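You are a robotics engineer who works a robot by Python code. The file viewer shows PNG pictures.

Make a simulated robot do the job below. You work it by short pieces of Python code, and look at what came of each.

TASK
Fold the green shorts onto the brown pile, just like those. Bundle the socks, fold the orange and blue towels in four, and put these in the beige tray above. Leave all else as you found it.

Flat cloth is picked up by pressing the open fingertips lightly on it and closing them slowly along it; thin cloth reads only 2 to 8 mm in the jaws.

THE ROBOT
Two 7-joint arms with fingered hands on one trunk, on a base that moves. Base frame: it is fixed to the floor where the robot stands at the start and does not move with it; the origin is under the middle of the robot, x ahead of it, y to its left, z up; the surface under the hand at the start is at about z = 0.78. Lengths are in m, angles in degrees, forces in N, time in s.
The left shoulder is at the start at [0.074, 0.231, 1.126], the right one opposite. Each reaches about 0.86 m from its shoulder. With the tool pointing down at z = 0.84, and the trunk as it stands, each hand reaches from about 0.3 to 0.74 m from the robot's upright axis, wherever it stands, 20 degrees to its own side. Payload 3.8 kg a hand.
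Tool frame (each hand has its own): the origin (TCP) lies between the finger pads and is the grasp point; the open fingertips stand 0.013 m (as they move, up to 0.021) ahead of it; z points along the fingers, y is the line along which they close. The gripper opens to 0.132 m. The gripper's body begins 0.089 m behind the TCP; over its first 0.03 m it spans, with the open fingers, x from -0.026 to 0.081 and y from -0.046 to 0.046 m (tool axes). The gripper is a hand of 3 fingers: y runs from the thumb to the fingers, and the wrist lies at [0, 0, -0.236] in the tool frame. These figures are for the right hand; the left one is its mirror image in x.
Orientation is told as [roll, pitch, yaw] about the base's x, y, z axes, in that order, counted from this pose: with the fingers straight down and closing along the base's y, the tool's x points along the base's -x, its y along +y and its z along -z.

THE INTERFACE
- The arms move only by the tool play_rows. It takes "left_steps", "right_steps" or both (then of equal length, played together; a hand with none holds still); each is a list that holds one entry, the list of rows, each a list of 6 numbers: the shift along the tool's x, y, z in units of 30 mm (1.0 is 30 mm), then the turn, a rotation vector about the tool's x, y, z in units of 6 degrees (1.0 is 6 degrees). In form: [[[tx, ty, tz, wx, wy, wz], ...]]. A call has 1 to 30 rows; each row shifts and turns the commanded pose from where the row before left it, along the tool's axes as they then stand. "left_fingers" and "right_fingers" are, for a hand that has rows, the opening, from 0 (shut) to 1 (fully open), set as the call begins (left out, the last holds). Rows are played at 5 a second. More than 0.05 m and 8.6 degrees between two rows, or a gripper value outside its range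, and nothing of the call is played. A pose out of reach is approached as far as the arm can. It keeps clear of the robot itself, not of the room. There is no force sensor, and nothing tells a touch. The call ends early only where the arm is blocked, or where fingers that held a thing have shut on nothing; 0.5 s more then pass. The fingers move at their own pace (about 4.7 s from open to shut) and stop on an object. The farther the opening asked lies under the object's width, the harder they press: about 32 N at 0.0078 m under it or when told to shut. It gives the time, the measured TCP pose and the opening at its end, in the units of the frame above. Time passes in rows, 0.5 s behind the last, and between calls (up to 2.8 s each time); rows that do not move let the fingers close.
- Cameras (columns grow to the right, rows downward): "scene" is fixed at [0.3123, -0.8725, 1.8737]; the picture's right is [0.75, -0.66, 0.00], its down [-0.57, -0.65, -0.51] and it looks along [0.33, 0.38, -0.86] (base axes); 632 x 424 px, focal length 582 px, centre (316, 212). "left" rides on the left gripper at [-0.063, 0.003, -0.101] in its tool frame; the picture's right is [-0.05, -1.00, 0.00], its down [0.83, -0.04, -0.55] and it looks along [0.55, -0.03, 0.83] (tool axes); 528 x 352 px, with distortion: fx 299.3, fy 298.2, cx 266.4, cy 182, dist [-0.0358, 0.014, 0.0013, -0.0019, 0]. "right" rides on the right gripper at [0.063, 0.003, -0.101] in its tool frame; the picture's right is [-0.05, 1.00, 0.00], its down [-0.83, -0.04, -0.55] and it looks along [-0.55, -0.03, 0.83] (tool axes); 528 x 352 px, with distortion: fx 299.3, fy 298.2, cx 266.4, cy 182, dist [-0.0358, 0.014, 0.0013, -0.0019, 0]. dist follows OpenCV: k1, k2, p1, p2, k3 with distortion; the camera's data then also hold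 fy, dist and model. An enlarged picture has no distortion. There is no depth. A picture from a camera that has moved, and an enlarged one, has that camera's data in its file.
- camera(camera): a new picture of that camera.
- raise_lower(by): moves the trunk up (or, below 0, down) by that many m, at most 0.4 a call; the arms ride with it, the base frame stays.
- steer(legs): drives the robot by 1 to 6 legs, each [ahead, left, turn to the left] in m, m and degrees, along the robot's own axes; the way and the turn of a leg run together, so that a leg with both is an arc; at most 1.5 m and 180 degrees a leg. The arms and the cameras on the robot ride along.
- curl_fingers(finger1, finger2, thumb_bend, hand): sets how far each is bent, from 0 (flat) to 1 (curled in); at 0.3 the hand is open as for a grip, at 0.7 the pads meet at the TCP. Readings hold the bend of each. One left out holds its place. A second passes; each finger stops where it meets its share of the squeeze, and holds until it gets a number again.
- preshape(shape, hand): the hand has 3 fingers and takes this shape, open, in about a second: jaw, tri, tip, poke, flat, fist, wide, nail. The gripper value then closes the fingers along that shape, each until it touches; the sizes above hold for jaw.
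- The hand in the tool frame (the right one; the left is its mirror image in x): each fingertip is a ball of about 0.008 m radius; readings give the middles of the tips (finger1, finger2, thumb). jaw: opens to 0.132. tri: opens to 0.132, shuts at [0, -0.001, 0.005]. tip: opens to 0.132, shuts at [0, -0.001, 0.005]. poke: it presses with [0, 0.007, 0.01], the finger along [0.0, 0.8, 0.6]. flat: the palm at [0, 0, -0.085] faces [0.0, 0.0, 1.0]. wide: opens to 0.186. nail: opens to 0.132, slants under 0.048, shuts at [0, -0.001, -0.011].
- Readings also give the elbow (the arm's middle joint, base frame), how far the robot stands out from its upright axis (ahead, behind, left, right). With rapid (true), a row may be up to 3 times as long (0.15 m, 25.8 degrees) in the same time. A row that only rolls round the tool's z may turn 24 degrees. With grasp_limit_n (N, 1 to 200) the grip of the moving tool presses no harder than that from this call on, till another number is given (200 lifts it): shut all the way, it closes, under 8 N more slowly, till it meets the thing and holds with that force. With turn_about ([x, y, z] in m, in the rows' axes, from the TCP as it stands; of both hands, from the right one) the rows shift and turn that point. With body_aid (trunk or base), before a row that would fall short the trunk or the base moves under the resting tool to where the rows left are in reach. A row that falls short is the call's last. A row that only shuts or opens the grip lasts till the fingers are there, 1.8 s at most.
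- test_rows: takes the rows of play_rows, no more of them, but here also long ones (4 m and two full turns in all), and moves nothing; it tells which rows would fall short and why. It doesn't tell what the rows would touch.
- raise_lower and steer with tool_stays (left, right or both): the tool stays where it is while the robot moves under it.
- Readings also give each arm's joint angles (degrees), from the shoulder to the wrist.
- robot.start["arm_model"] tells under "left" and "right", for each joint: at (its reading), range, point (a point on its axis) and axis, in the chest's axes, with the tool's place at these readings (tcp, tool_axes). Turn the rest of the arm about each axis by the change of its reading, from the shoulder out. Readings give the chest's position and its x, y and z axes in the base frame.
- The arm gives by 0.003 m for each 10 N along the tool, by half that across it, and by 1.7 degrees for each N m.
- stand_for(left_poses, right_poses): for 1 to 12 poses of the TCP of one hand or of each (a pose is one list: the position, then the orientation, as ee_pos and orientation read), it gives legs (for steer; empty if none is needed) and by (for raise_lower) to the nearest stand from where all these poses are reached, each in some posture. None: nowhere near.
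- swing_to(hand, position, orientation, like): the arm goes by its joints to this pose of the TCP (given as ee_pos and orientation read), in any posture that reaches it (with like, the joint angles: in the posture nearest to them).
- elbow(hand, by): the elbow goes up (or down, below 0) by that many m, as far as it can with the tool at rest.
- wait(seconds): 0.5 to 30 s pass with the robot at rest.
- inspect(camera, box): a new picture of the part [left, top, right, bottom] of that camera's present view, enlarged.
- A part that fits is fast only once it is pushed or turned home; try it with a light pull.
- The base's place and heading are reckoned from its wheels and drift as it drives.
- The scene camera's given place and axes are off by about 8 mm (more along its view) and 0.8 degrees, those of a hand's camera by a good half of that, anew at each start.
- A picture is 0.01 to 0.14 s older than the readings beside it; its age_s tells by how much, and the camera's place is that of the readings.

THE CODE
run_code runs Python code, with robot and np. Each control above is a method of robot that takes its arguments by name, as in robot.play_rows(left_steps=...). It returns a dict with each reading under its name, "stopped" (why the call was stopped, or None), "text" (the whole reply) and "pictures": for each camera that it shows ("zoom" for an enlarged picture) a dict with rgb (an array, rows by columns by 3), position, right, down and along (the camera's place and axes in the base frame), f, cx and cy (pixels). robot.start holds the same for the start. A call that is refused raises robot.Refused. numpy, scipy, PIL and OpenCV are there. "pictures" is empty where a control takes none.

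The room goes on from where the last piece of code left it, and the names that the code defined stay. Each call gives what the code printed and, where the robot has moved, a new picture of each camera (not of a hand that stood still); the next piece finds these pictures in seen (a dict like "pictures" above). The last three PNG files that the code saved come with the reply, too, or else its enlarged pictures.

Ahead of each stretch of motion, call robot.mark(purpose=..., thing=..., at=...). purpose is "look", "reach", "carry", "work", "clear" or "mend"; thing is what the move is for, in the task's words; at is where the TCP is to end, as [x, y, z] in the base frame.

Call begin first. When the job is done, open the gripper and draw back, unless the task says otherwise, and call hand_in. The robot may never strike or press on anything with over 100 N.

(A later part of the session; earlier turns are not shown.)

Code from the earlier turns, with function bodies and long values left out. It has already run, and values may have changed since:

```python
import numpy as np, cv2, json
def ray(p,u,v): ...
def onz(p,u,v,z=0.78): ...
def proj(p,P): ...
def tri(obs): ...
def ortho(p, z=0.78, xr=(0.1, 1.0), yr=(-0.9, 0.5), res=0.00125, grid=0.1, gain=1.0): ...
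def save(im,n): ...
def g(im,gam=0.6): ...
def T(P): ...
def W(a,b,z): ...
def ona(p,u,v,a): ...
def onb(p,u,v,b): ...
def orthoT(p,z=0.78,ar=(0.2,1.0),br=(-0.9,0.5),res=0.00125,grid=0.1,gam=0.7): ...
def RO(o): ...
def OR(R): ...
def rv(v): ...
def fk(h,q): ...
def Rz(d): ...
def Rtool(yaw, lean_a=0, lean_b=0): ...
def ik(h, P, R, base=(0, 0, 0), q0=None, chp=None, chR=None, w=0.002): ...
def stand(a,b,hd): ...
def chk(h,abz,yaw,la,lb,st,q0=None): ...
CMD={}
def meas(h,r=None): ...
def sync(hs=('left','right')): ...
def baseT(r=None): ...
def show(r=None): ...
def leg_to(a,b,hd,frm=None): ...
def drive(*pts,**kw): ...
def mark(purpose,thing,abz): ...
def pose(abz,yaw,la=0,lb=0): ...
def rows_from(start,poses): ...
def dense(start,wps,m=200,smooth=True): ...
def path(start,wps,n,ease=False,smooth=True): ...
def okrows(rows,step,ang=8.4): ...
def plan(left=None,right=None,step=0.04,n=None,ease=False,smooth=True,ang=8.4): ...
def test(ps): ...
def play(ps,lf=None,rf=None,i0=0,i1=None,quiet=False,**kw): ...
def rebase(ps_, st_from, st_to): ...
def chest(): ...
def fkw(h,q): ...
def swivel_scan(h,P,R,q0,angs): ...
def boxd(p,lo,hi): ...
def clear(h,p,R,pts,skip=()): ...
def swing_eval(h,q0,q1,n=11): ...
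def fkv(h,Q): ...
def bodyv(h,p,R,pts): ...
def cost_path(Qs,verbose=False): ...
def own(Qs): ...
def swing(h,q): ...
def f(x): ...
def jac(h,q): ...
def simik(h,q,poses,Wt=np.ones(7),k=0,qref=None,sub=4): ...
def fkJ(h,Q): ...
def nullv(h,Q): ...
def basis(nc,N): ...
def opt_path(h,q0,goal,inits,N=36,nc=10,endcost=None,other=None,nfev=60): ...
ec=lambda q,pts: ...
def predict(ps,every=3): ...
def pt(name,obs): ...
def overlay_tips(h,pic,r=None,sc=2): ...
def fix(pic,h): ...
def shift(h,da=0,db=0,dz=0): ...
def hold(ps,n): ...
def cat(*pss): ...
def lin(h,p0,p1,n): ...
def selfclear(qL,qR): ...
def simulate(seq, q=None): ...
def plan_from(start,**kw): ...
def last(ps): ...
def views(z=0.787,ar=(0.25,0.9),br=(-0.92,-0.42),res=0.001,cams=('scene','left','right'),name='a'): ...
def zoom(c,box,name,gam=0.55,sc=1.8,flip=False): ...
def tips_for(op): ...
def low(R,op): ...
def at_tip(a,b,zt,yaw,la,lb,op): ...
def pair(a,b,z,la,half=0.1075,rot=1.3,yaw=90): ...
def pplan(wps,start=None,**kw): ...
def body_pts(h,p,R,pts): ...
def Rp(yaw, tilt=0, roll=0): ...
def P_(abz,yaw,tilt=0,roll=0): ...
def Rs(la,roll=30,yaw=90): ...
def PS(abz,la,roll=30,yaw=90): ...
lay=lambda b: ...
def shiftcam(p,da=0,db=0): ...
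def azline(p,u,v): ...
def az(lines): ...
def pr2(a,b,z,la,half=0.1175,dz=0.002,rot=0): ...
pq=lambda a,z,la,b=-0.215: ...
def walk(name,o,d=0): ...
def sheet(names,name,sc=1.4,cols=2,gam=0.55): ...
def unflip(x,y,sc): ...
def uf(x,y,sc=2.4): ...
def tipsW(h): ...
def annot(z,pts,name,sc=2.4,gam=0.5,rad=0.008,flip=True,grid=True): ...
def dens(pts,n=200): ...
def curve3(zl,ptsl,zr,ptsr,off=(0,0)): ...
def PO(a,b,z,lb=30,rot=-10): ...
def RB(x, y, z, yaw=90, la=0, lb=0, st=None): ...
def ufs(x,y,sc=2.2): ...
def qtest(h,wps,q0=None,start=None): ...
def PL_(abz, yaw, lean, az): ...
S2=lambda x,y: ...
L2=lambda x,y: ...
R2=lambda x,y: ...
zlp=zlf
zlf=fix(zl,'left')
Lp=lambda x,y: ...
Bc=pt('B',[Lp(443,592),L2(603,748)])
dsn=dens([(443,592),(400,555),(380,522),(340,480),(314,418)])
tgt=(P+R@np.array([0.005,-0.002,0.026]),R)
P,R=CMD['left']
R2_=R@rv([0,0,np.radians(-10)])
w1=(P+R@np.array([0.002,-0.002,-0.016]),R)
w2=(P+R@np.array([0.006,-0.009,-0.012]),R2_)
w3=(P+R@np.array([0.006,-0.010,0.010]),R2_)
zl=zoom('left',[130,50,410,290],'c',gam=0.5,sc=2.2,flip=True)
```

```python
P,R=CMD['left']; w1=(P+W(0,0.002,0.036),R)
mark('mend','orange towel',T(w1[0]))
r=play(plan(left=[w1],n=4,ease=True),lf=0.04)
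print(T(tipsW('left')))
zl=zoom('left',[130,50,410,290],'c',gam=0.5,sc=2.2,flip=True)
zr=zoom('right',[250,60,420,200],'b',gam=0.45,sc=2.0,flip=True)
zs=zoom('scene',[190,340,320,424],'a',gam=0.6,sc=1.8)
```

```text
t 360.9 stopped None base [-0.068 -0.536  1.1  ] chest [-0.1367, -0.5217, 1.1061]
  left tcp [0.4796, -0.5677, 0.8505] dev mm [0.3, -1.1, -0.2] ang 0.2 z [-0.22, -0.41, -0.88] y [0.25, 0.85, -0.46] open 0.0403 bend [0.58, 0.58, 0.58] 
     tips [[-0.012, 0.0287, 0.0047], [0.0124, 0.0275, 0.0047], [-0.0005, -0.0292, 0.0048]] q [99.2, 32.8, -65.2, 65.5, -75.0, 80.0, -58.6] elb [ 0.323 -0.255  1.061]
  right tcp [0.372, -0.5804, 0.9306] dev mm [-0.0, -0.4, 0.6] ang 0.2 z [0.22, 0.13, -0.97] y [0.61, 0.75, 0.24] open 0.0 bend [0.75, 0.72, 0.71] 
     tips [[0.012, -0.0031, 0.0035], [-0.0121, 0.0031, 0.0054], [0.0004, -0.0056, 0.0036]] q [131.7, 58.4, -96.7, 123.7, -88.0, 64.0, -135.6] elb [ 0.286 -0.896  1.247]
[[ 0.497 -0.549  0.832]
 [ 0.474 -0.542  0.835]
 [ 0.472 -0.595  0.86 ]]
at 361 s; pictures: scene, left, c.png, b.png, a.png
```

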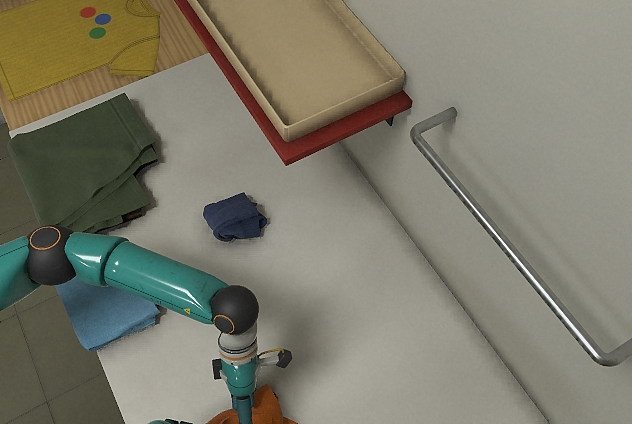

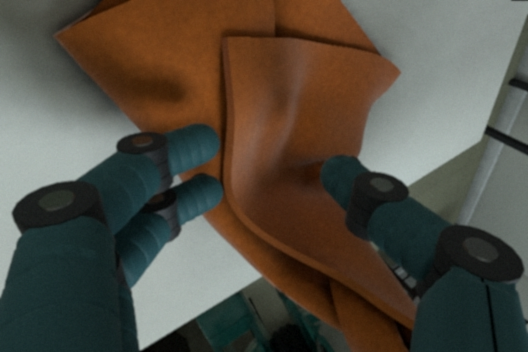

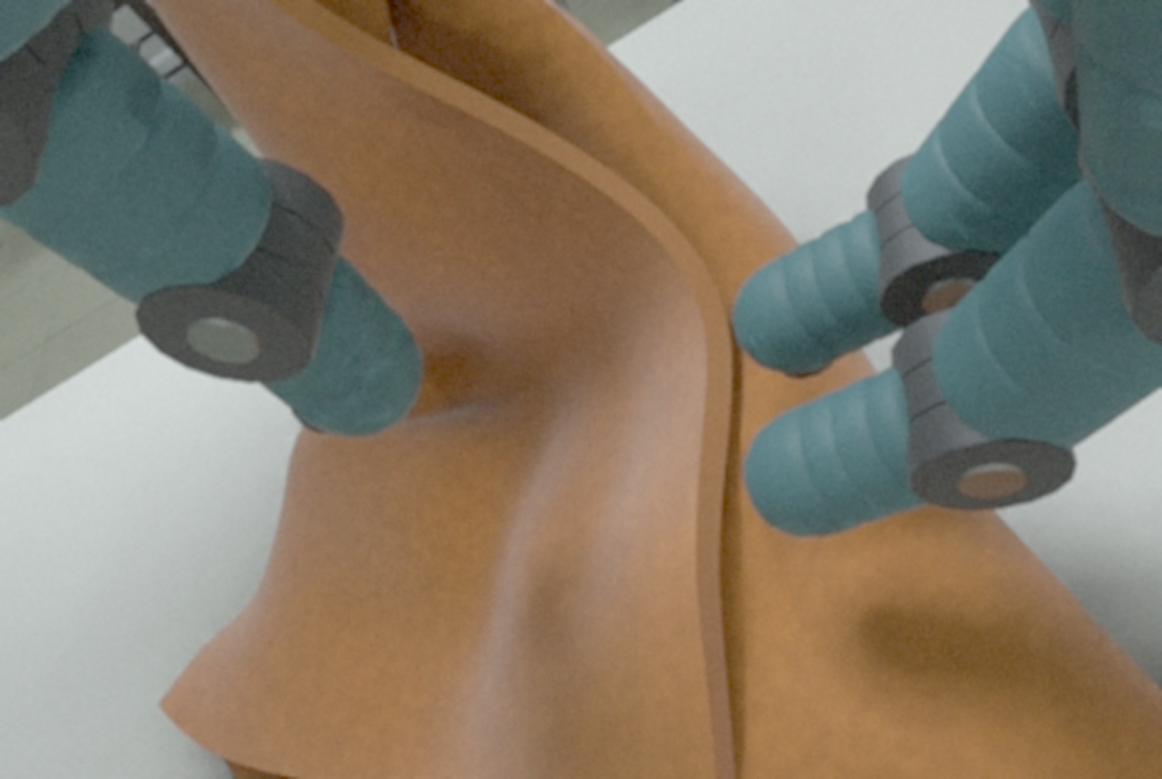

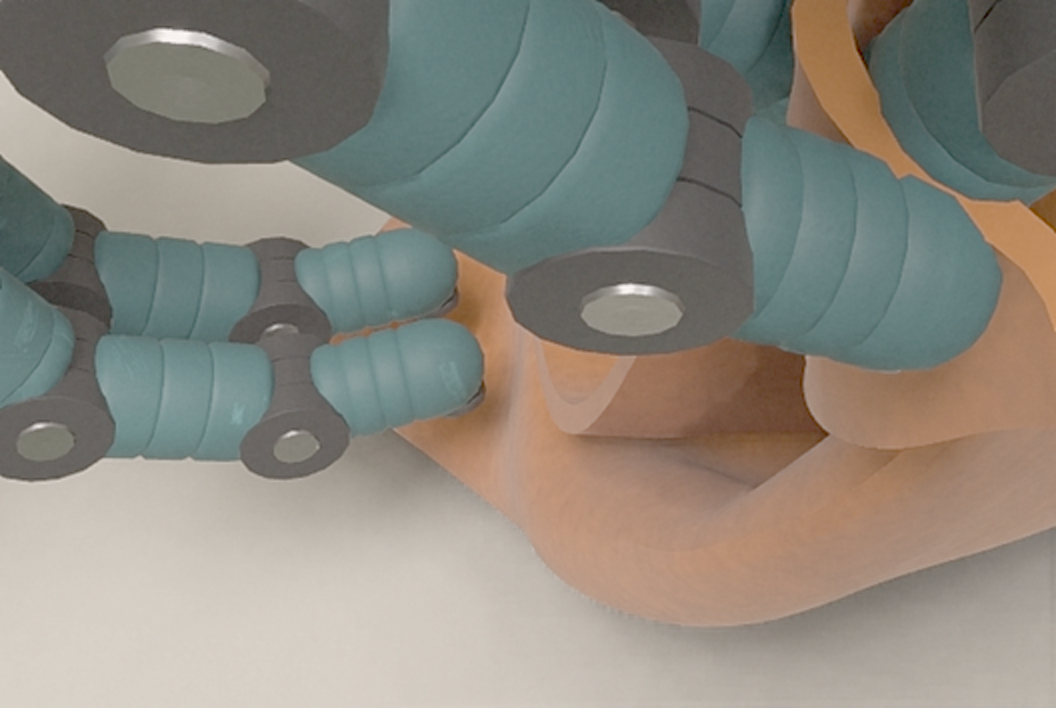

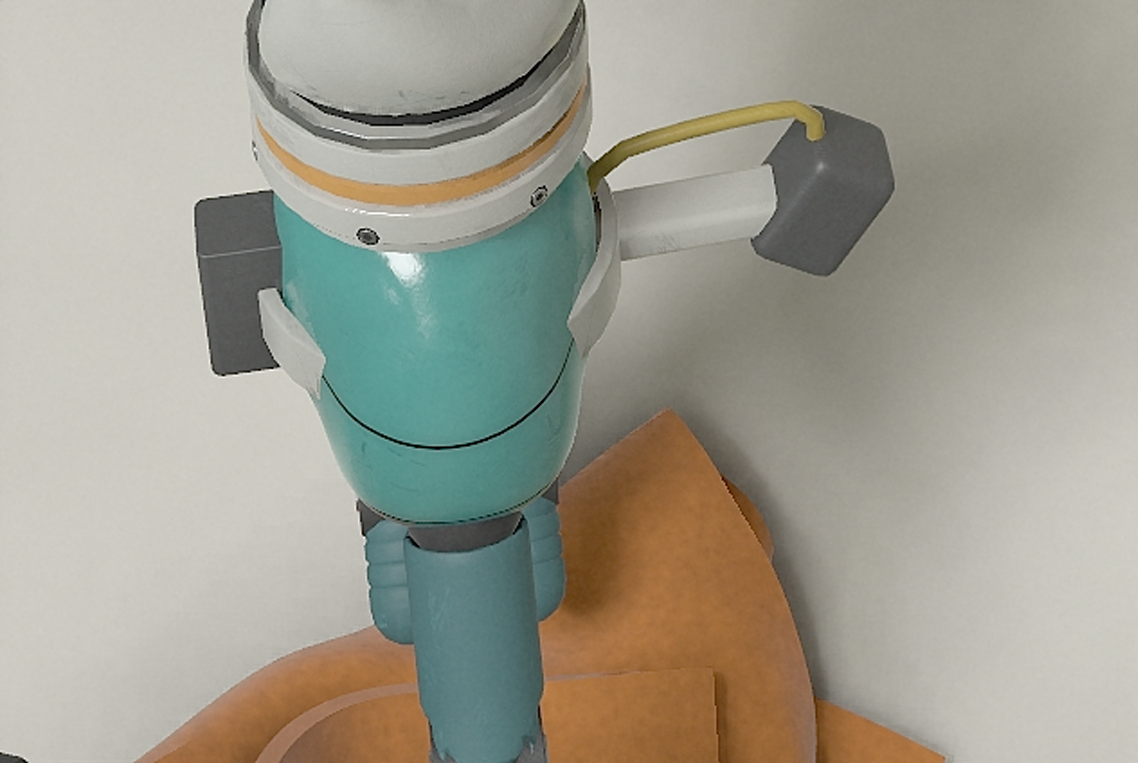

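```python
zlf=fix(zl,'left'); zrf=fix(zr,'right'); P,R=meas('left')
S3=lambda x,y:(zs,*ufs(x+26,y-2,1.8)); R3=lambda x,y:(zrf,*uf(x,y,2.0))
pl4=fix(robot.camera(camera='left')['pictures']['left'],'left')
Bc=pt('B',[S3(715,668),(pl4,225,37)])
dsn=dens([(715,668),(550,675),(415,690),(340,703),(295,733),(265,762)])
for p_ in[(720,750),(711,600),(714,450),(718,340),(700,280),(665,230),(600,178),(550,145)]:
    best=min((tri([L2(*p_),S3(*q_)]) for q_ in dsn),key=lambda x:x[1][0]); print(p_,np.round(T(best[0]),4),round(best[1][0],4),'tool',np.round((best[0]-P)@R,4))
print('right cam check'); 
for t in tipsW('left')[:2]:
    u,v=proj(zrf,t); print((527-u+0.5)*2,(353-v+0.5)*2)
dsn=dens([(530,340),(545,390),(565,420),(585,420),(615,385),(635,355)])
for p_ in[(714,450),(718,340),(700,280),(665,230),(600,178),(550,145),(500,115)]:
    best=min((tri([L2(*p_),R3(*q_)]) for q_ in dsn),key=lambda x:x[1][0]); print(p_,np.round(T(best[0]),4),round(best[1][0],4))
```

```text
B [0.52, -0.5775, 0.8116] [0.002 0.002]
(720, 750) [ 0.516 -0.576  0.816] 0.0001 tool [-0.04   0.018  0.026]
(711, 600) [ 0.501 -0.569  0.823] 0.0001 tool [-0.023  0.017  0.021]
(714, 450) [ 0.482 -0.561  0.827] 0.0001 tool [-0.002  0.017  0.018]
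(718, 340) [ 0.466 -0.554  0.829] 0.0001 tool [0.015 0.018 0.017]
(700, 280) [ 0.459 -0.552  0.834] 0.0 tool [0.023 0.015 0.013]
(665, 230) [ 0.456 -0.553  0.843] 0.0 tool [0.027 0.01  0.006]
(600, 178) [ 0.457 -0.557  0.857] 0.0 tool [ 0.026  0.    -0.005]
(550, 145) [ 0.459 -0.56   0.867] 0.0 tool [ 0.024 -0.006 -0.013]
right cam check
405.1008675224447 211.08283941001986
430.48511950980946 306.5219260865804
(714, 450) [ 0.463 -0.564  0.802] 0.0015
(718, 340) [ 0.452 -0.556  0.814] 0.0
(700, 280) [ 0.446 -0.553  0.822] 0.0
(665, 230) [ 0.44  -0.554  0.83 ] 0.0
(600, 178) [ 0.434 -0.56   0.841] 0.0
(550, 145) [ 0.429 -0.562  0.848] 0.0023
(500, 115) [ 0.425 -0.564  0.855] 0.0048
at 361 s; pictures: none, as the robot has not moved
```

```python
RgL=Rz(0)@Rtool(0,-8,-22)
ps=plan(left=[(W(0.462,-0.556,0.866),RgL)],right=[(W(0.357,-0.602,0.937),CMD['right'][1])],n=6,ease=True)
simulate([('rows',ps),('rows',plan_from(last(ps),left=[(W(0.452,-0.565,0.835),RgL)]))])
mark('mend','orange towel',(0.462,-0.556,0.866))
r=play(ps,lf=0.036)
print(T(tipsW('left')))
zl=zoom('left',[130,30,410,290],'c',gam=0.5,sc=2.2,flip=True)
zr=zoom('right',[250,60,420,200],'b',gam=0.45,sc=2.0,flip=True)
zs=zoom('scene',[170,340,300,424],'a',gam=0.6,sc=1.8)
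```

```text
rows left 6 q [101.  39. -67.  79. -78.  77. -34.] err 0.000 lim [ 69.  57.  80.  65.  86.  35. 116.] {'shelf': 0.194, 'rail': 0.277, 'wall': 0.349, 'table': 0.06, 'lwall': 1.294, 'shelf2': 0.586} elb [ 0.319 -0.226  1.078]
rows right 6 q [ 133.   63.  -97.  129.  -88.   65. -135.] err 0.000 lim [37. 82. 50. 15. 76. 50. 37.] {'shelf': 0.394, 'rail': 0.446, 'wall': 0.524, 'table': 0.138, 'lwall': 1.653, 'shelf2': 0.891} elb [ 0.273 -0.917  1.251]
   self (0.054, [0.122, 0.149]) hand dist max 0.135
rows left 1 q [ 98.  37. -69.  80. -81.  74. -33.] err 0.000 lim [ 72.  60.  78.  64.  83.  41. 139.] {'shelf': 0.233, 'rail': 0.31, 'wall': 0.379, 'table': 0.042, 'lwall': 1.297, 'shelf2': 0.59} elb [ 0.318 -0.229  1.062]
rows right 1 q [ 133.   63.  -97.  129.  -88.   65. -135.] err 0.000 lim [37. 84. 50. 15. 76. 50. 37.] {'shelf': 0.414, 'rail': 0.46, 'wall': 0.538, 'table': 0.144, 'lwall': 1.673, 'shelf2': 0.913} elb [ 0.273 -0.917  1.251]
   self (0.042, [0.129, 0.154]) hand dist max 0.144
t 362.6 stopped None base [-0.068 -0.535  1.1  ] chest [-0.1363, -0.5217, 1.1049]
  left tcp [0.4619, -0.5569, 0.8656] dev mm [-0.1, -0.9, -0.4] ang 0.4 z [-0.14, -0.38, -0.92] y [0.0, 0.93, -0.38] open 0.0371 bend [0.6, 0.59, 0.58] 
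     tips [[-0.012, 0.0247, 0.0047], [0.0122, 0.0258, 0.0048], [-0.001, -0.0271, 0.0042]] q [100.7, 38.9, -67.2, 79.0, -78.4, 76.9, -33.8] elb [ 0.32  -0.226  1.077]
  right tcp [0.3573, -0.6021, 0.9376] dev mm [0.3, -0.1, 0.6] ang 0.2 z [0.22, 0.13, -0.97] y [0.61, 0.75, 0.24] open 0.0 bend [0.75, 0.72, 0.71] 
     tips [[0.012, -0.0031, 0.0035], [-0.0121, 0.0031, 0.0054], [0.0004, -0.0056, 0.0036]] q [133.6, 63.1, -97.5, 128.6, -87.2, 64.0, -135.6] elb [ 0.271 -0.918  1.254]
[[ 0.473 -0.536  0.85 ]
 [ 0.449 -0.534  0.853]
 [ 0.462 -0.584  0.872]]
at 363 s; pictures: scene, right, left, c.png, b.png, a.png
```

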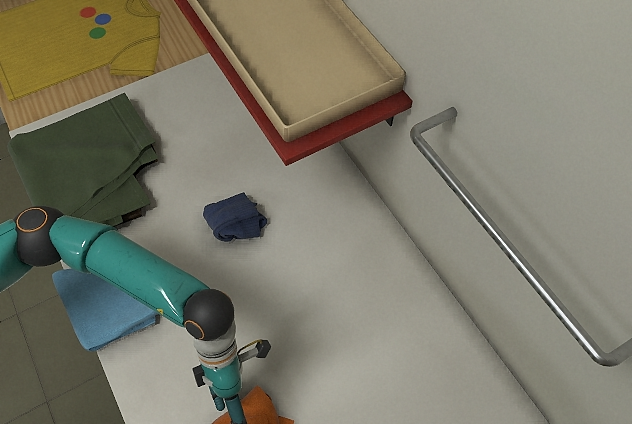

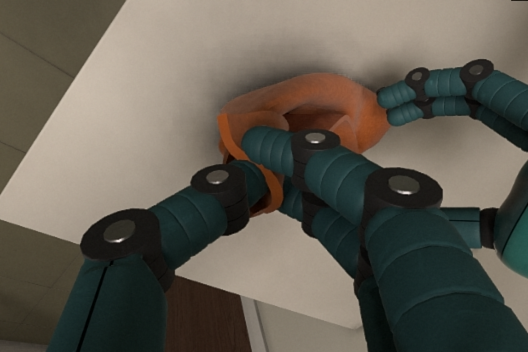

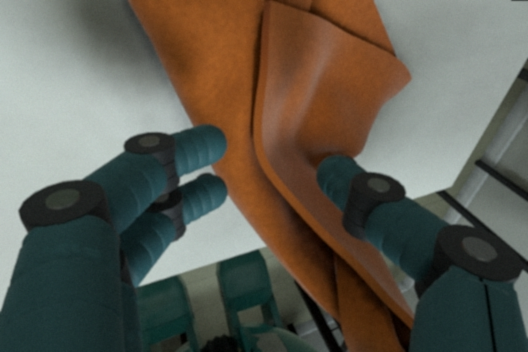

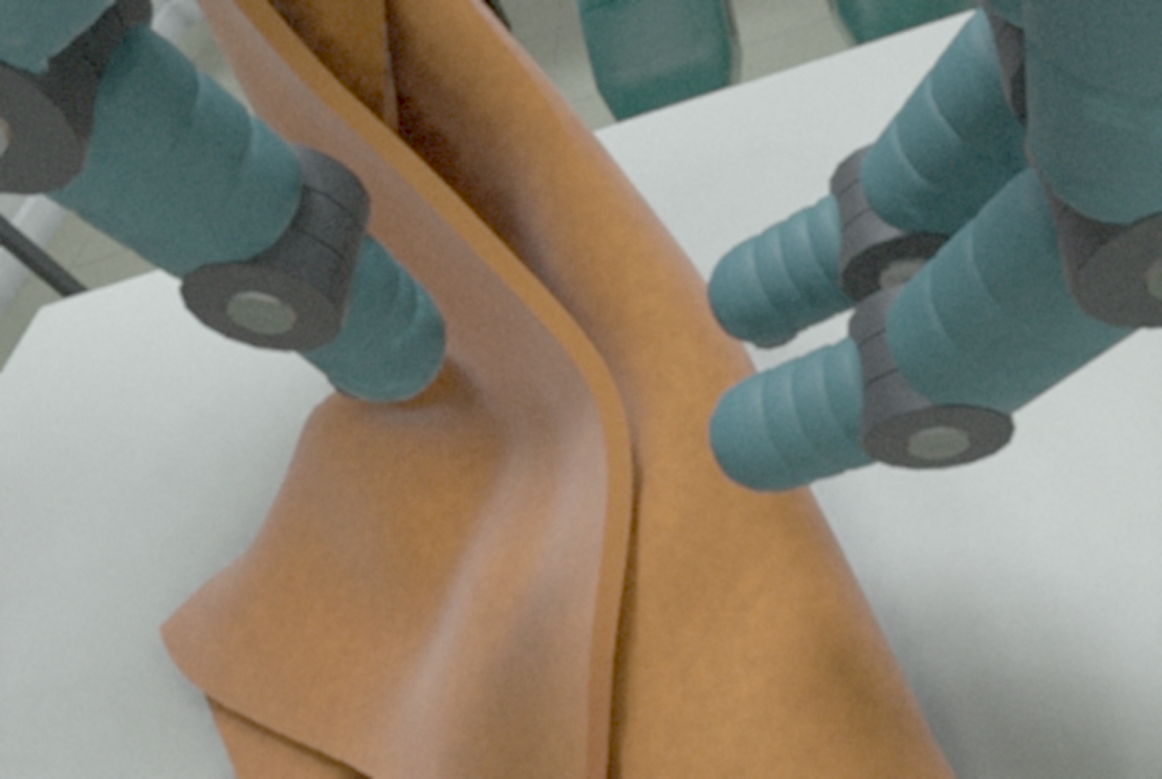

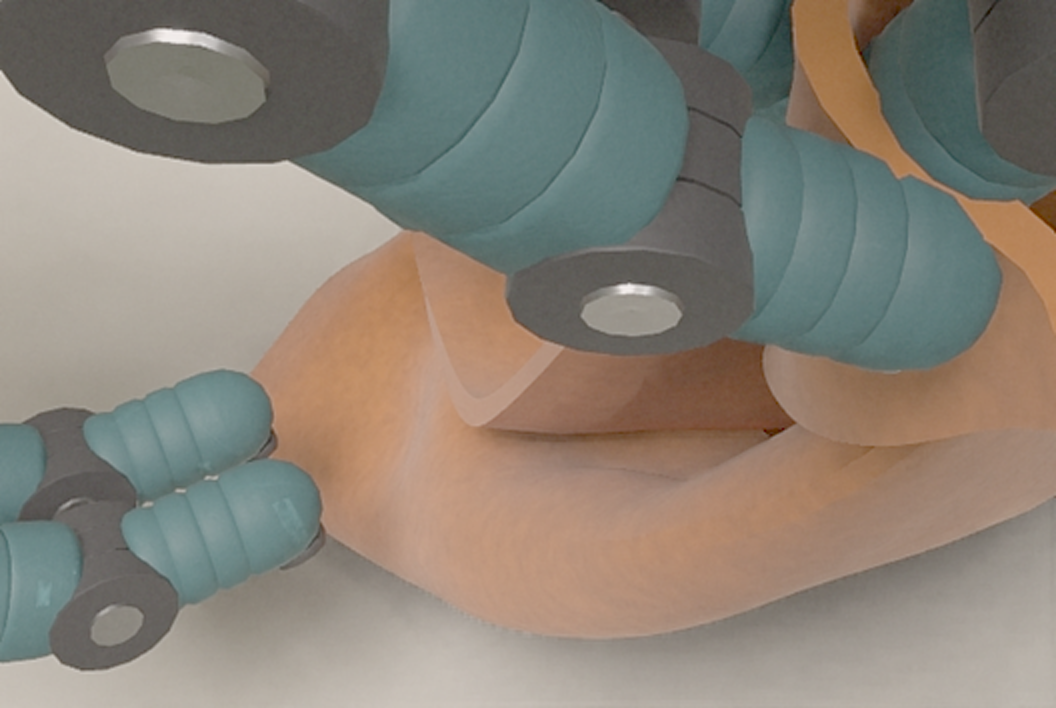

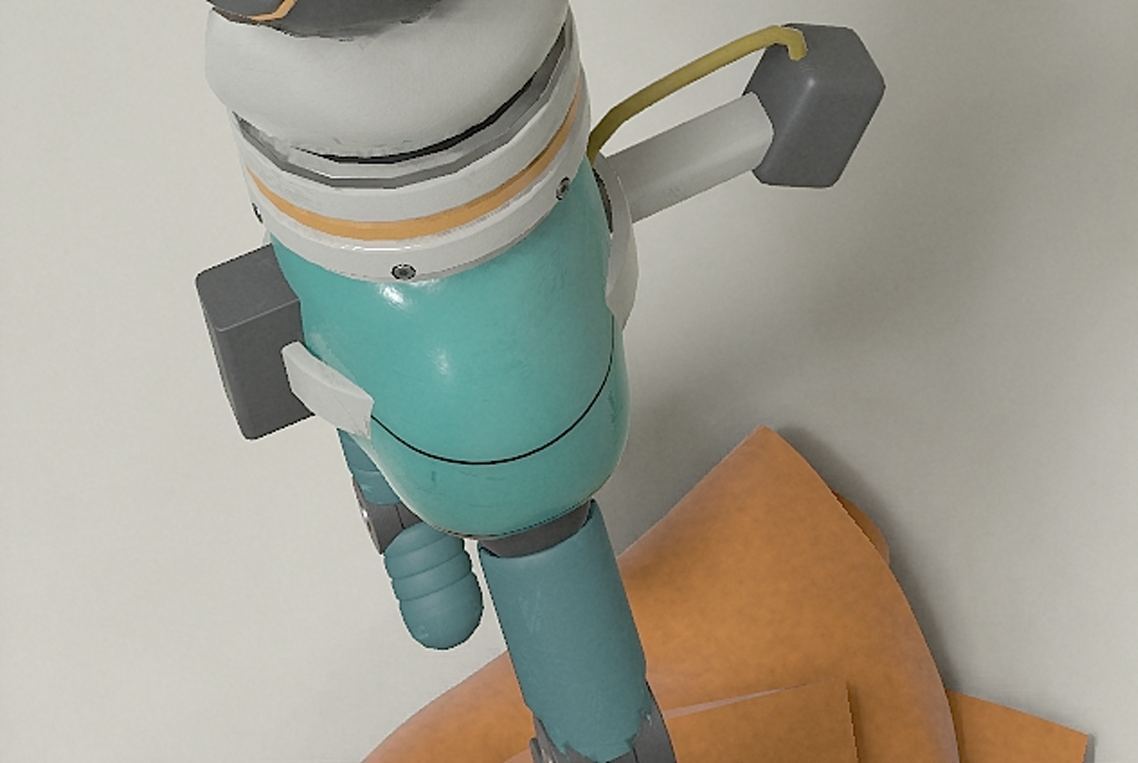

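```python
zlf=fix(zl,'left'); zrf=fix(zr,'right'); P,R=meas('left')
for t in tipsW('left')[:2]:
    u,v=proj(zrf,t); print('proj tip',round((527-u+0.5)*2),round((353-v+0.5)*2))
pl4=fix(robot.camera(camera='left')['pictures']['left'],'left')
Bc=pt('B',[S3(847,682),(pl4,267,1)])
annot(zrf,tipsW('left'),'b',sc=2.0)
```

```text
proj tip 223 349
proj tip 264 447
B [0.5117, -0.5749, 0.8117] [0.002 0.002]
at 363 s; pictures: b.png
```

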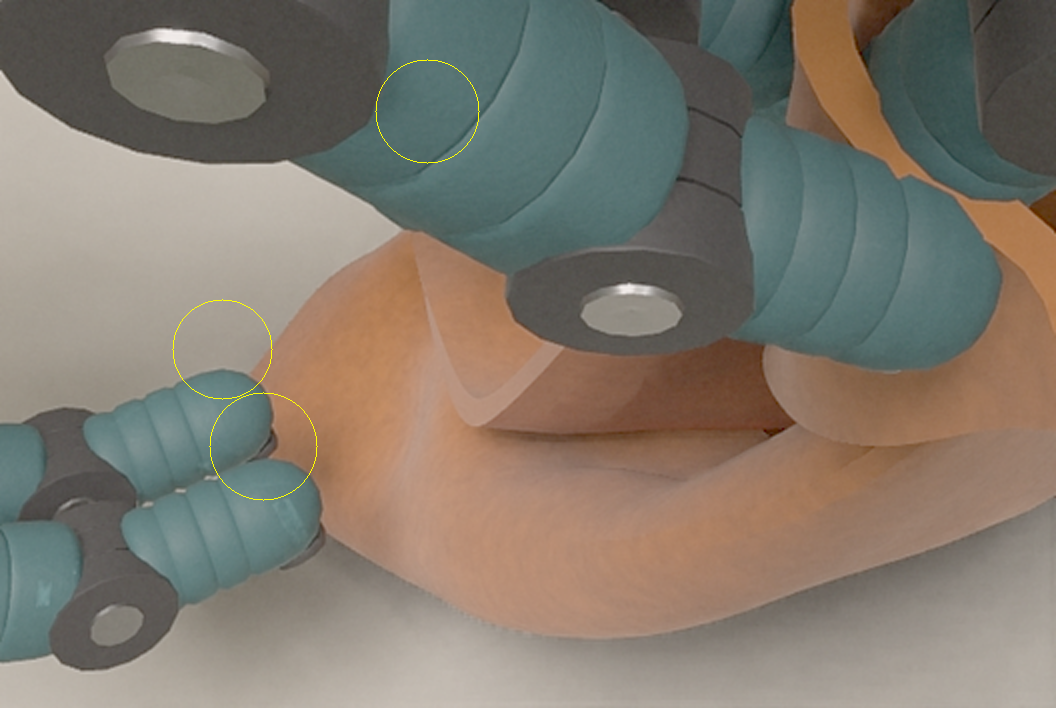

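```python
R4=lambda x,y:(zrf,*uf(x-3,y-62,2.0))
dsl=dens([(600,779),(608,620),(620,480),(610,395),(575,335),(500,258),(420,172),(340,98),(255,10)])
for q_ in[(415,240),(428,310),(447,370),(478,412),(515,385),(548,352)]:
    best=min((tri([L2(*p_),R4(*q_)])+(p_,) for p_ in dsl),key=lambda x:x[1][0]); print(q_,np.round(best[2]),np.round(T(best[0]),4),round(best[1][0],4),'tool',np.round((best[0]-P)@R,4))
A_pin=meas('right')[0]; print('A',T(A_pin))
# points on the straight line from the bend to the right pinch, as the left camera sees them
for uv in[(575,335),(500,258),(420,172),(340,98),(255,10)]:
    print(uv,[np.round(T(onz(zlf,*uf(*uv,2.2),z_)),3).tolist() for z_ in(0.83,0.85,0.87,0.89)])
```

```text
(415, 240) [434. 187.] [ 0.443 -0.575  0.882] 0.0 tool [ 0.02  -0.023 -0.005]
(428, 310) [607. 646.] [ 0.488 -0.569  0.824] 0.0 tool [-0.032  0.005  0.04 ]
(447, 370) [619. 496.] [ 0.467 -0.565  0.831] 0.0001 tool [-0.009  0.005  0.034]
(478, 412) [610. 396.] [ 0.45  -0.565  0.837] 0.0001 tool [0.007 0.004 0.031]
(515, 385) [547. 307.] [ 0.439 -0.572  0.849] 0.0 tool [ 0.02  -0.008  0.024]
(548, 352) [604. 692.] [ 0.484 -0.581  0.796] 0.0 tool [-0.032  0.005  0.07 ]
A [ 0.357 -0.602  0.938]
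(575, 335) [[0.429, -0.576, 0.83], [0.448, -0.566, 0.85], [0.466, -0.556, 0.87], [0.485, -0.547, 0.89]]
(500, 258) [[0.4, -0.596, 0.83], [0.424, -0.583, 0.85], [0.448, -0.57, 0.87], [0.472, -0.557, 0.89]]
(420, 172) [[0.358, -0.625, 0.83], [0.389, -0.607, 0.85], [0.42, -0.589, 0.87], [0.451, -0.571, 0.89]]
(340, 98) [[0.303, -0.666, 0.83], [0.344, -0.641, 0.85], [0.384, -0.616, 0.87], [0.424, -0.591, 0.89]]
(255, 10) [[0.204, -0.736, 0.83], [0.261, -0.699, 0.85], [0.318, -0.662, 0.87], [0.376, -0.625, 0.89]]
at 363 s; pictures: none, as the robot has not moved
```

```python
RgL=Rtool(25,-10,-27); gL=W(0.440,-0.571,0.848)+0.007*RgL[:,2]-0.002*RgL[:,1]; print(T(gL),T(RgL[:,1]),T(RgL[:,2]))
RR2=PL_((0.357,-0.602,0.937),318,24,55)
ps=plan(left=[(gL-0.016*RgL[:,2],RgL),(gL,RgL)],right=[RR2],n=7,ease=True)
simulate([('rows',ps)]); test(ps)
mark('mend','orange towel',T(gL))
r=play(ps,lf=0.03)
print(T(tipsW('left')))
zl=zoom('left',[130,30,410,290],'c',gam=0.5,sc=2.2,flip=True)
zr=zoom('right',[250,20,450,200],'b',gam=0.45,sc=2.0,flip=True)
```

```text
[ 0.44  -0.576  0.843] [-0.416  0.841 -0.346] [-0.174 -0.447 -0.877]
rows left 7 q [ 97.  39. -68.  82. -77.  71.  -9.] err 0.000 lim [ 69.  62.  79.  62.  86.  38. 141.] {'shelf': 0.215, 'rail': 0.296, 'wall': 0.37, 'table': 0.05, 'lwall': 1.284, 'shelf2': 0.58} elb [ 0.316 -0.221  1.057]
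rows right 7 q [ 129.   72.  -96.  133.  -92.   53. -136.] err 0.000 lim [37. 75. 50. 11. 72. 52. 36.] {'shelf': 0.415, 'rail': 0.46, 'wall': 0.538, 'table': 0.144, 'lwall': 1.675, 'shelf2': 0.914} elb [ 0.249 -0.964  1.233]
   self (0.044, [0.131, 0.155]) hand dist max 0.133
7 rows: every row is in reach
left fingertips at the last pose, as now bent (base frame): [[0.325, -0.628, 0.826], [0.302, -0.63, 0.833], [0.327, -0.676, 0.848]]
right fingertips at the last pose, as now bent (base frame): [[0.226, -0.65, 0.935], [0.246, -0.665, 0.933], [0.232, -0.661, 0.933]]
t 364.7 stopped None base [-0.068 -0.536  1.1  ] chest [-0.1364, -0.5216, 1.1052]
  left tcp [0.4396, -0.577, 0.8422] dev mm [-0.0, -1.2, -0.3] ang 0.3 z [-0.18, -0.45, -0.88] y [-0.41, 0.84, -0.34] open 0.0301 bend [0.61, 0.61, 0.61] 
     tips [[-0.0119, 0.022, 0.0042], [0.012, 0.0234, 0.0055], [-0.0004, -0.0242, 0.0037]] q [98.0, 38.7, -69.3, 81.6, -75.8, 70.6, -9.6] elb [ 0.316 -0.223  1.061]
  right tcp [0.3567, -0.6018, 0.9372] dev mm [-0.3, 0.2, 0.2] ang 0.3 z [0.24, 0.33, -0.91] y [0.62, 0.67, 0.41] open 0.0 bend [0.75, 0.72, 0.71] 
     tips [[0.0105, -0.0031, 0.0015], [-0.0126, 0.0023, 0.0059], [0.0004, -0.0056, 0.0036]] q [128.0, 72.2, -95.7, 133.4, -92.1, 53.2, -135.4] elb [ 0.25  -0.964  1.232]
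[[ 0.44  -0.557  0.827]
 [ 0.418 -0.563  0.833]
 [ 0.449 -0.599  0.847]]
at 365 s; pictures: scene, right, left, c.png, b.png
```

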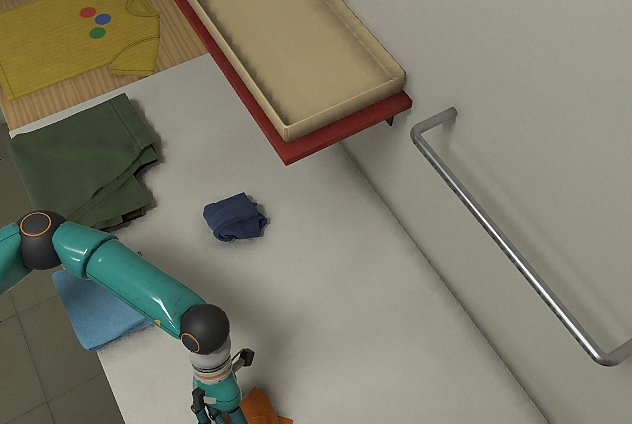

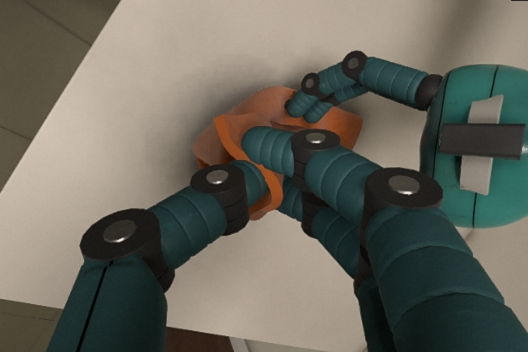

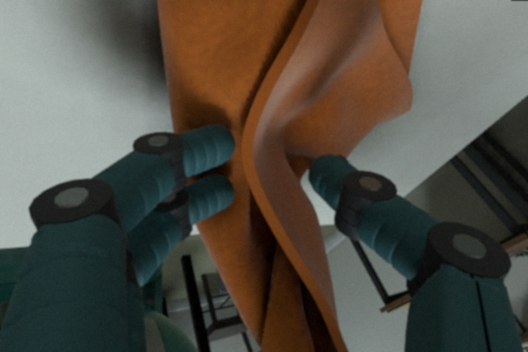

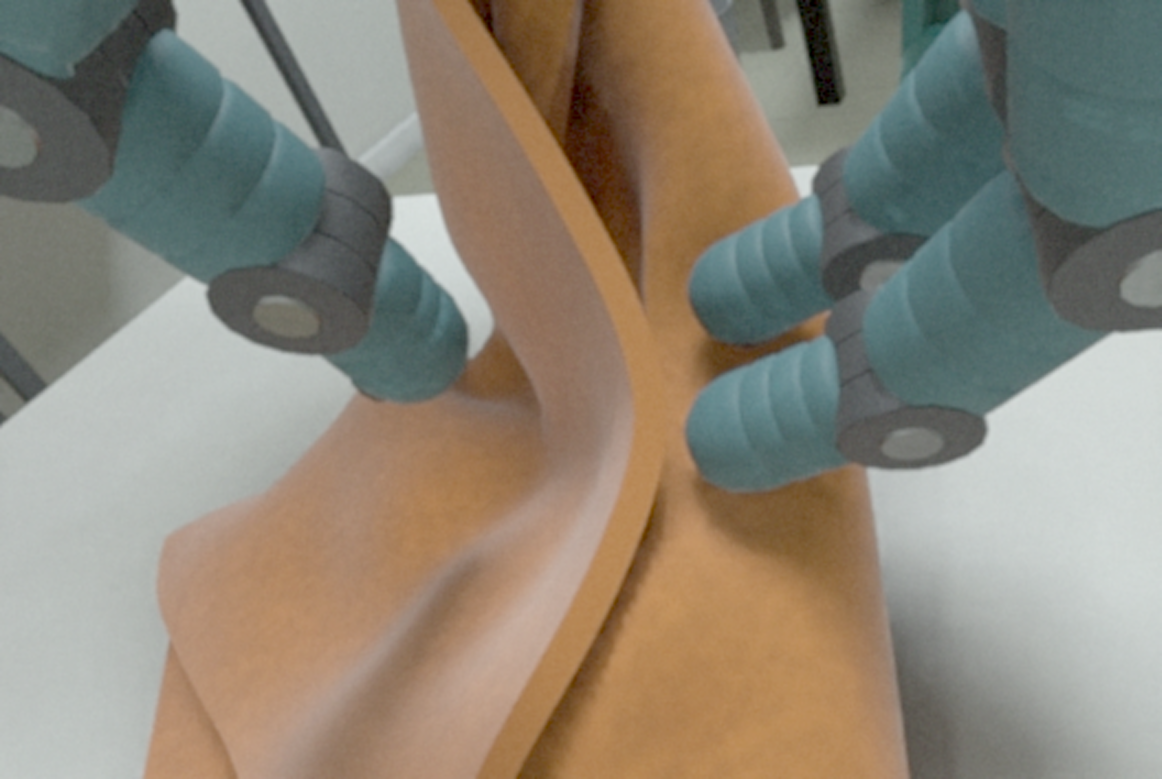

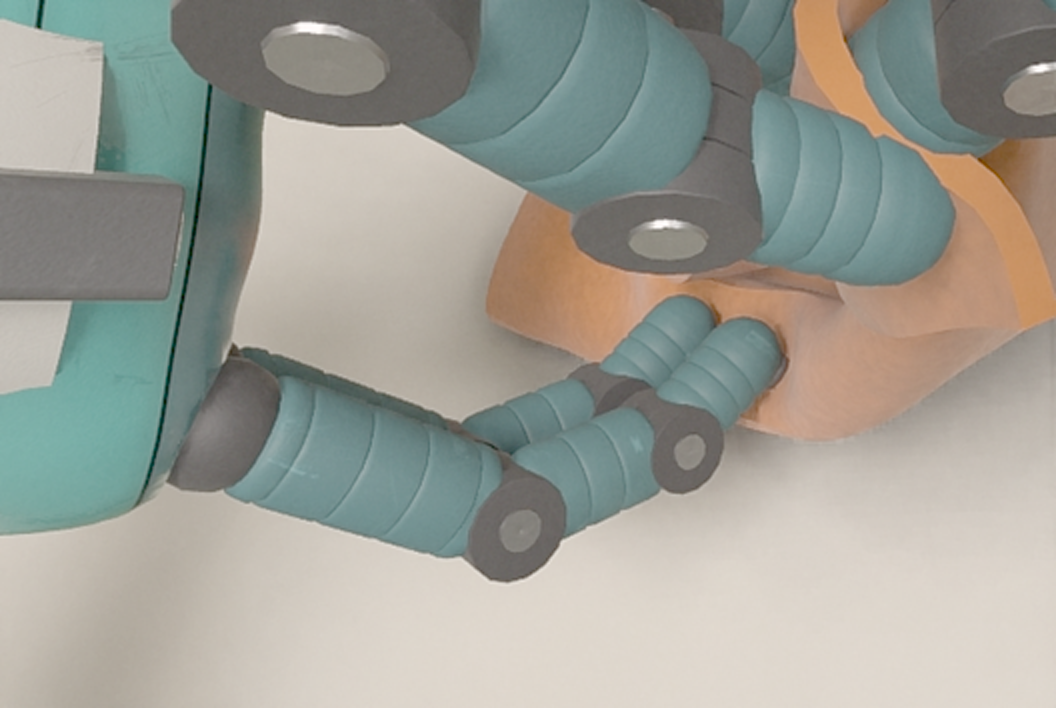

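```python
P,R=CMD['left']; tgt=(P+R@np.array([0.001,-0.002,0.003]),R)
mark('work','orange towel',T(tgt[0]))
r=play(hold(plan(left=[tgt],n=3),4),lf=0.0)
P,R=CMD['left']; tgt=(P+W(0.025,-0.015,0.045),R)
mark('work','orange towel',T(tgt[0]))
r=play(plan(left=[tgt],n=4,ease=True))
zl=zoom('left',[130,0,410,290],'c',gam=0.5,sc=2.2,flip=True)
zr=zoom('right',[200,0,500,240],'b',gam=0.45,sc=2.0,flip=True)
```

```text
t 366.6 stopped None base [-0.068 -0.536  1.1  ] chest [-0.1365, -0.5217, 1.1052]
  left tcp [0.4387, -0.5802, 0.8412] dev mm [-0.4, -1.0, 0.3] ang 0.3 z [-0.18, -0.45, -0.88] y [-0.41, 0.84, -0.35] open 0.0 bend [0.7, 0.7, 0.7] 
     tips [[-0.0122, 0.0073, 0.007], [0.0117, 0.008, 0.0071], [0.001, -0.0103, 0.0058]] q [98.0, 38.2, -69.4, 81.5, -76.0, 70.4, -9.4] elb [ 0.317 -0.225  1.061]
  right tcp [0.3566, -0.6019, 0.9371] dev mm [-0.4, 0.1, 0.1] ang 0.3 z [0.24, 0.33, -0.91] y [0.62, 0.67, 0.41] open 0.0 bend [0.75, 0.72, 0.71] 
     tips [[0.0105, -0.0031, 0.0015], [-0.0126, 0.0023, 0.0059], [0.0004, -0.0056, 0.0036]] q [128.0, 72.2, -95.8, 133.4, -92.1, 53.2, -135.4] elb [ 0.25  -0.964  1.232]
t 367.9 stopped None base [-0.068 -0.536  1.1  ] chest [-0.1365, -0.5217, 1.1052]
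  left tcp [0.4637, -0.5947, 0.8858] dev mm [-0.3, -0.6, -0.1] ang 0.4 z [-0.18, -0.44, -0.88] y [-0.41, 0.84, -0.34] open 0.0 bend [0.71, 0.71, 0.7] 
     tips [[-0.0119, 0.0053, 0.0061], [0.0117, 0.0042, 0.0063], [-0.0004, -0.007, 0.0044]] q [103.2, 34.9, -67.4, 73.2, -72.9, 75.5, -11.6] elb [ 0.325 -0.251  1.084]
  right tcp [0.3566, -0.6019, 0.9371] dev mm [-0.4, 0.1, 0.1] ang 0.3 z [0.24, 0.33, -0.91] y [0.62, 0.67, 0.41] open 0.0 bend [0.75, 0.72, 0.71] 
     tips [[0.0105, -0.0031, 0.0015], [-0.0126, 0.0023, 0.0059], [0.0004, -0.0056, 0.0036]] q [128.0, 72.2, -95.8, 133.4, -92.1, 53.2, -135.4] elb [ 0.25  -0.964  1.232]
at 369 s; pictures: scene, left, c.png, b.png
```

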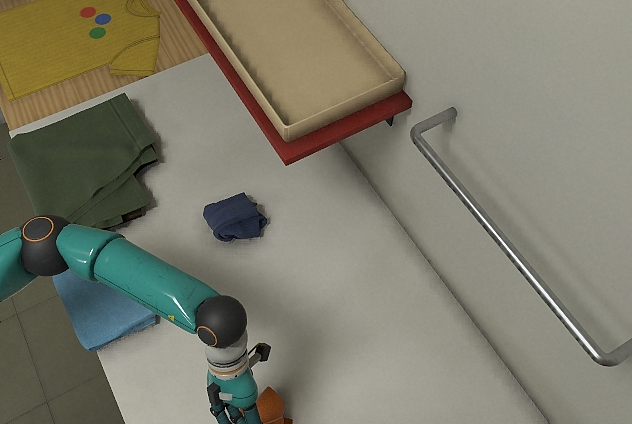

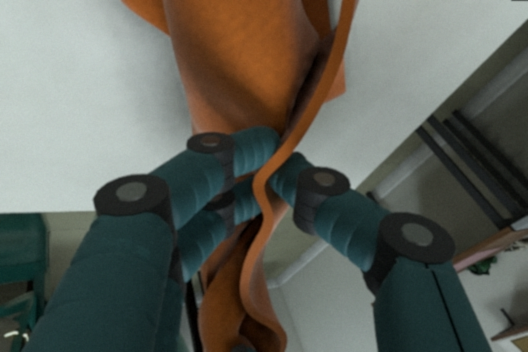

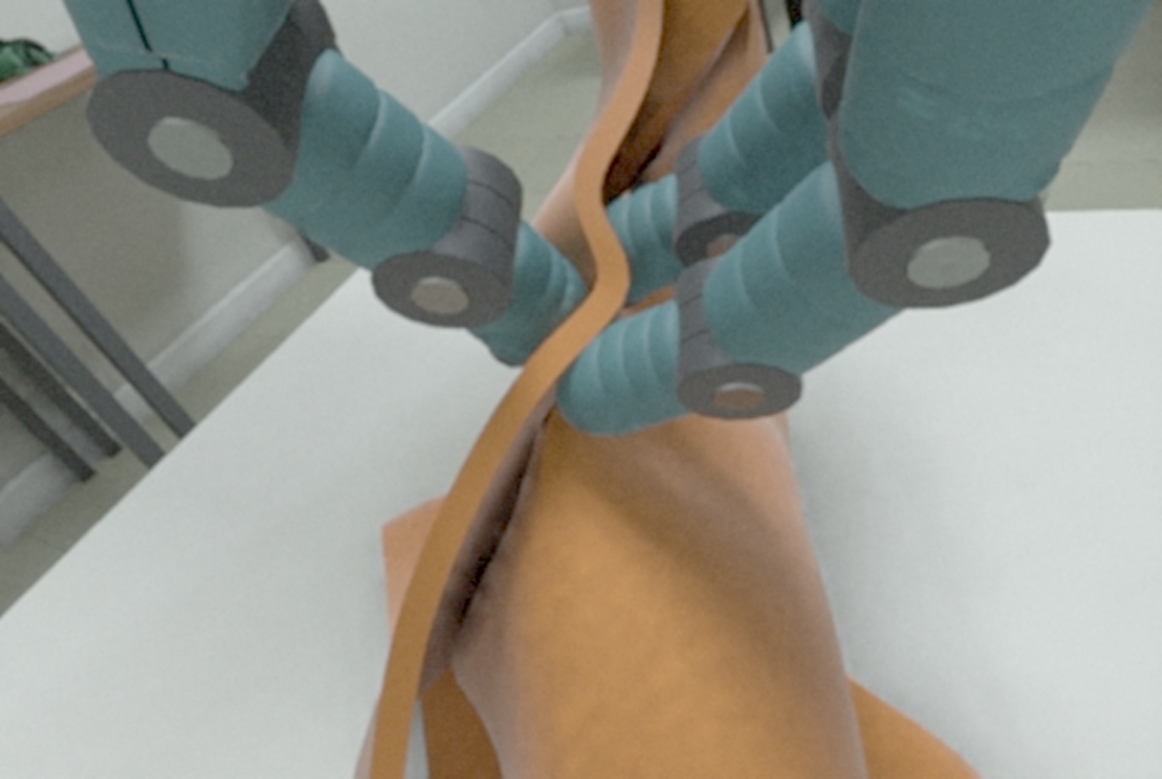

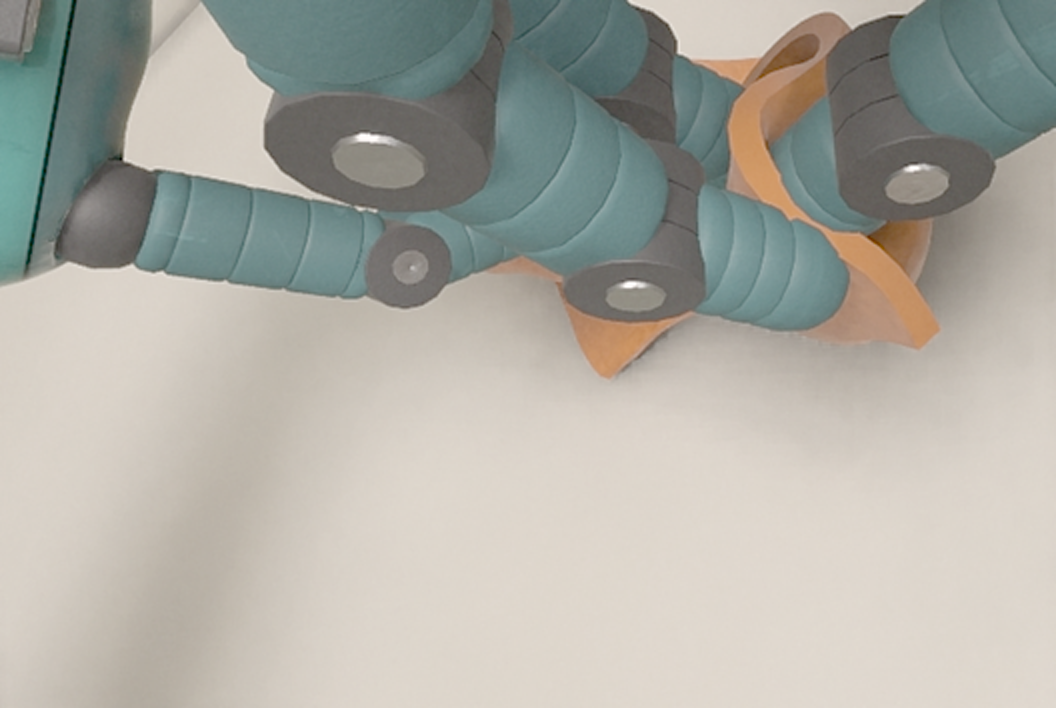

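```python
ps=plan(left=[pose((0.49,-0.60,0.96),10,-10,-22),pose((0.508,-0.595,1.075),3,-8,-15)],right=[PL_((0.363,-0.603,0.98),322,20,45),PL_((0.372,-0.60,1.075),328,15,25)],ease=True,step=0.025)
simulate([('rows',ps)])
mark('work','orange towel',(0.508,-0.595,1.075))
r=play(ps)
zl=zoom('left',[60,0,460,330],'c',gam=0.5,sc=2.0,flip=True)
zr=zoom('right',[60,0,460,330],'b',gam=0.45,sc=2.0,flip=True)
```

```text
rows left 10 q [129.  21. -66.  35. -71. 103. -41.] err 0.000 lim [ 41.  44.  80.  33.  91.  12. 131.] {'shelf': 0.217, 'rail': 0.245, 'wall': 0.323, 'table': 0.103, 'lwall': 1.325, 'shelf2': 0.607} elb [ 0.311 -0.366  1.211]
rows right 10 q [ 145.   65.  -89.  116.  -68.   79. -156.] err 0.000 lim [25. 75. 52. 12. 74. 36. 16.] {'shelf': 0.39, 'rail': 0.45, 'wall': 0.528, 'table': 0.153, 'lwall': 1.67, 'shelf2': 0.9} elb [ 0.242 -0.915  1.302]
   self (0.058, [0.079, 0.118]) hand dist max 0.136
t 371.0 stopped None base [-0.068 -0.536  1.1  ] chest [-0.1367, -0.5217, 1.1053]
  left tcp [0.5072, -0.5959, 1.0754] dev mm [-0.8, -0.9, 0.4] ang 0.3 z [-0.14, -0.25, -0.96] y [-0.06, 0.97, -0.25] open 0.0 bend [0.71, 0.71, 0.7] 
     tips [[-0.0114, 0.0039, 0.0055], [0.0117, 0.0042, 0.0063], [-0.0004, -0.007, 0.0044]] q [129.2, 21.1, -66.2, 34.8, -71.1, 102.8, -41.0] elb [ 0.311 -0.366  1.211]
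  right tcp [0.3716, -0.6005, 1.0758] dev mm [-0.4, -0.5, 0.8] ang 0.3 z [0.24, 0.11, -0.97] y [0.5, 0.84, 0.22] open 0.0 bend [0.75, 0.72, 0.71] 
     tips [[0.012, -0.0024, 0.0026], [-0.012, 0.003, 0.0066], [0.0004, -0.0056, 0.0036]] q [144.8, 65.1, -88.5, 116.1, -68.1, 78.4, -156.2] elb [ 0.242 -0.917  1.302]
at 372 s; pictures: scene, right, left, c.png, b.png
```

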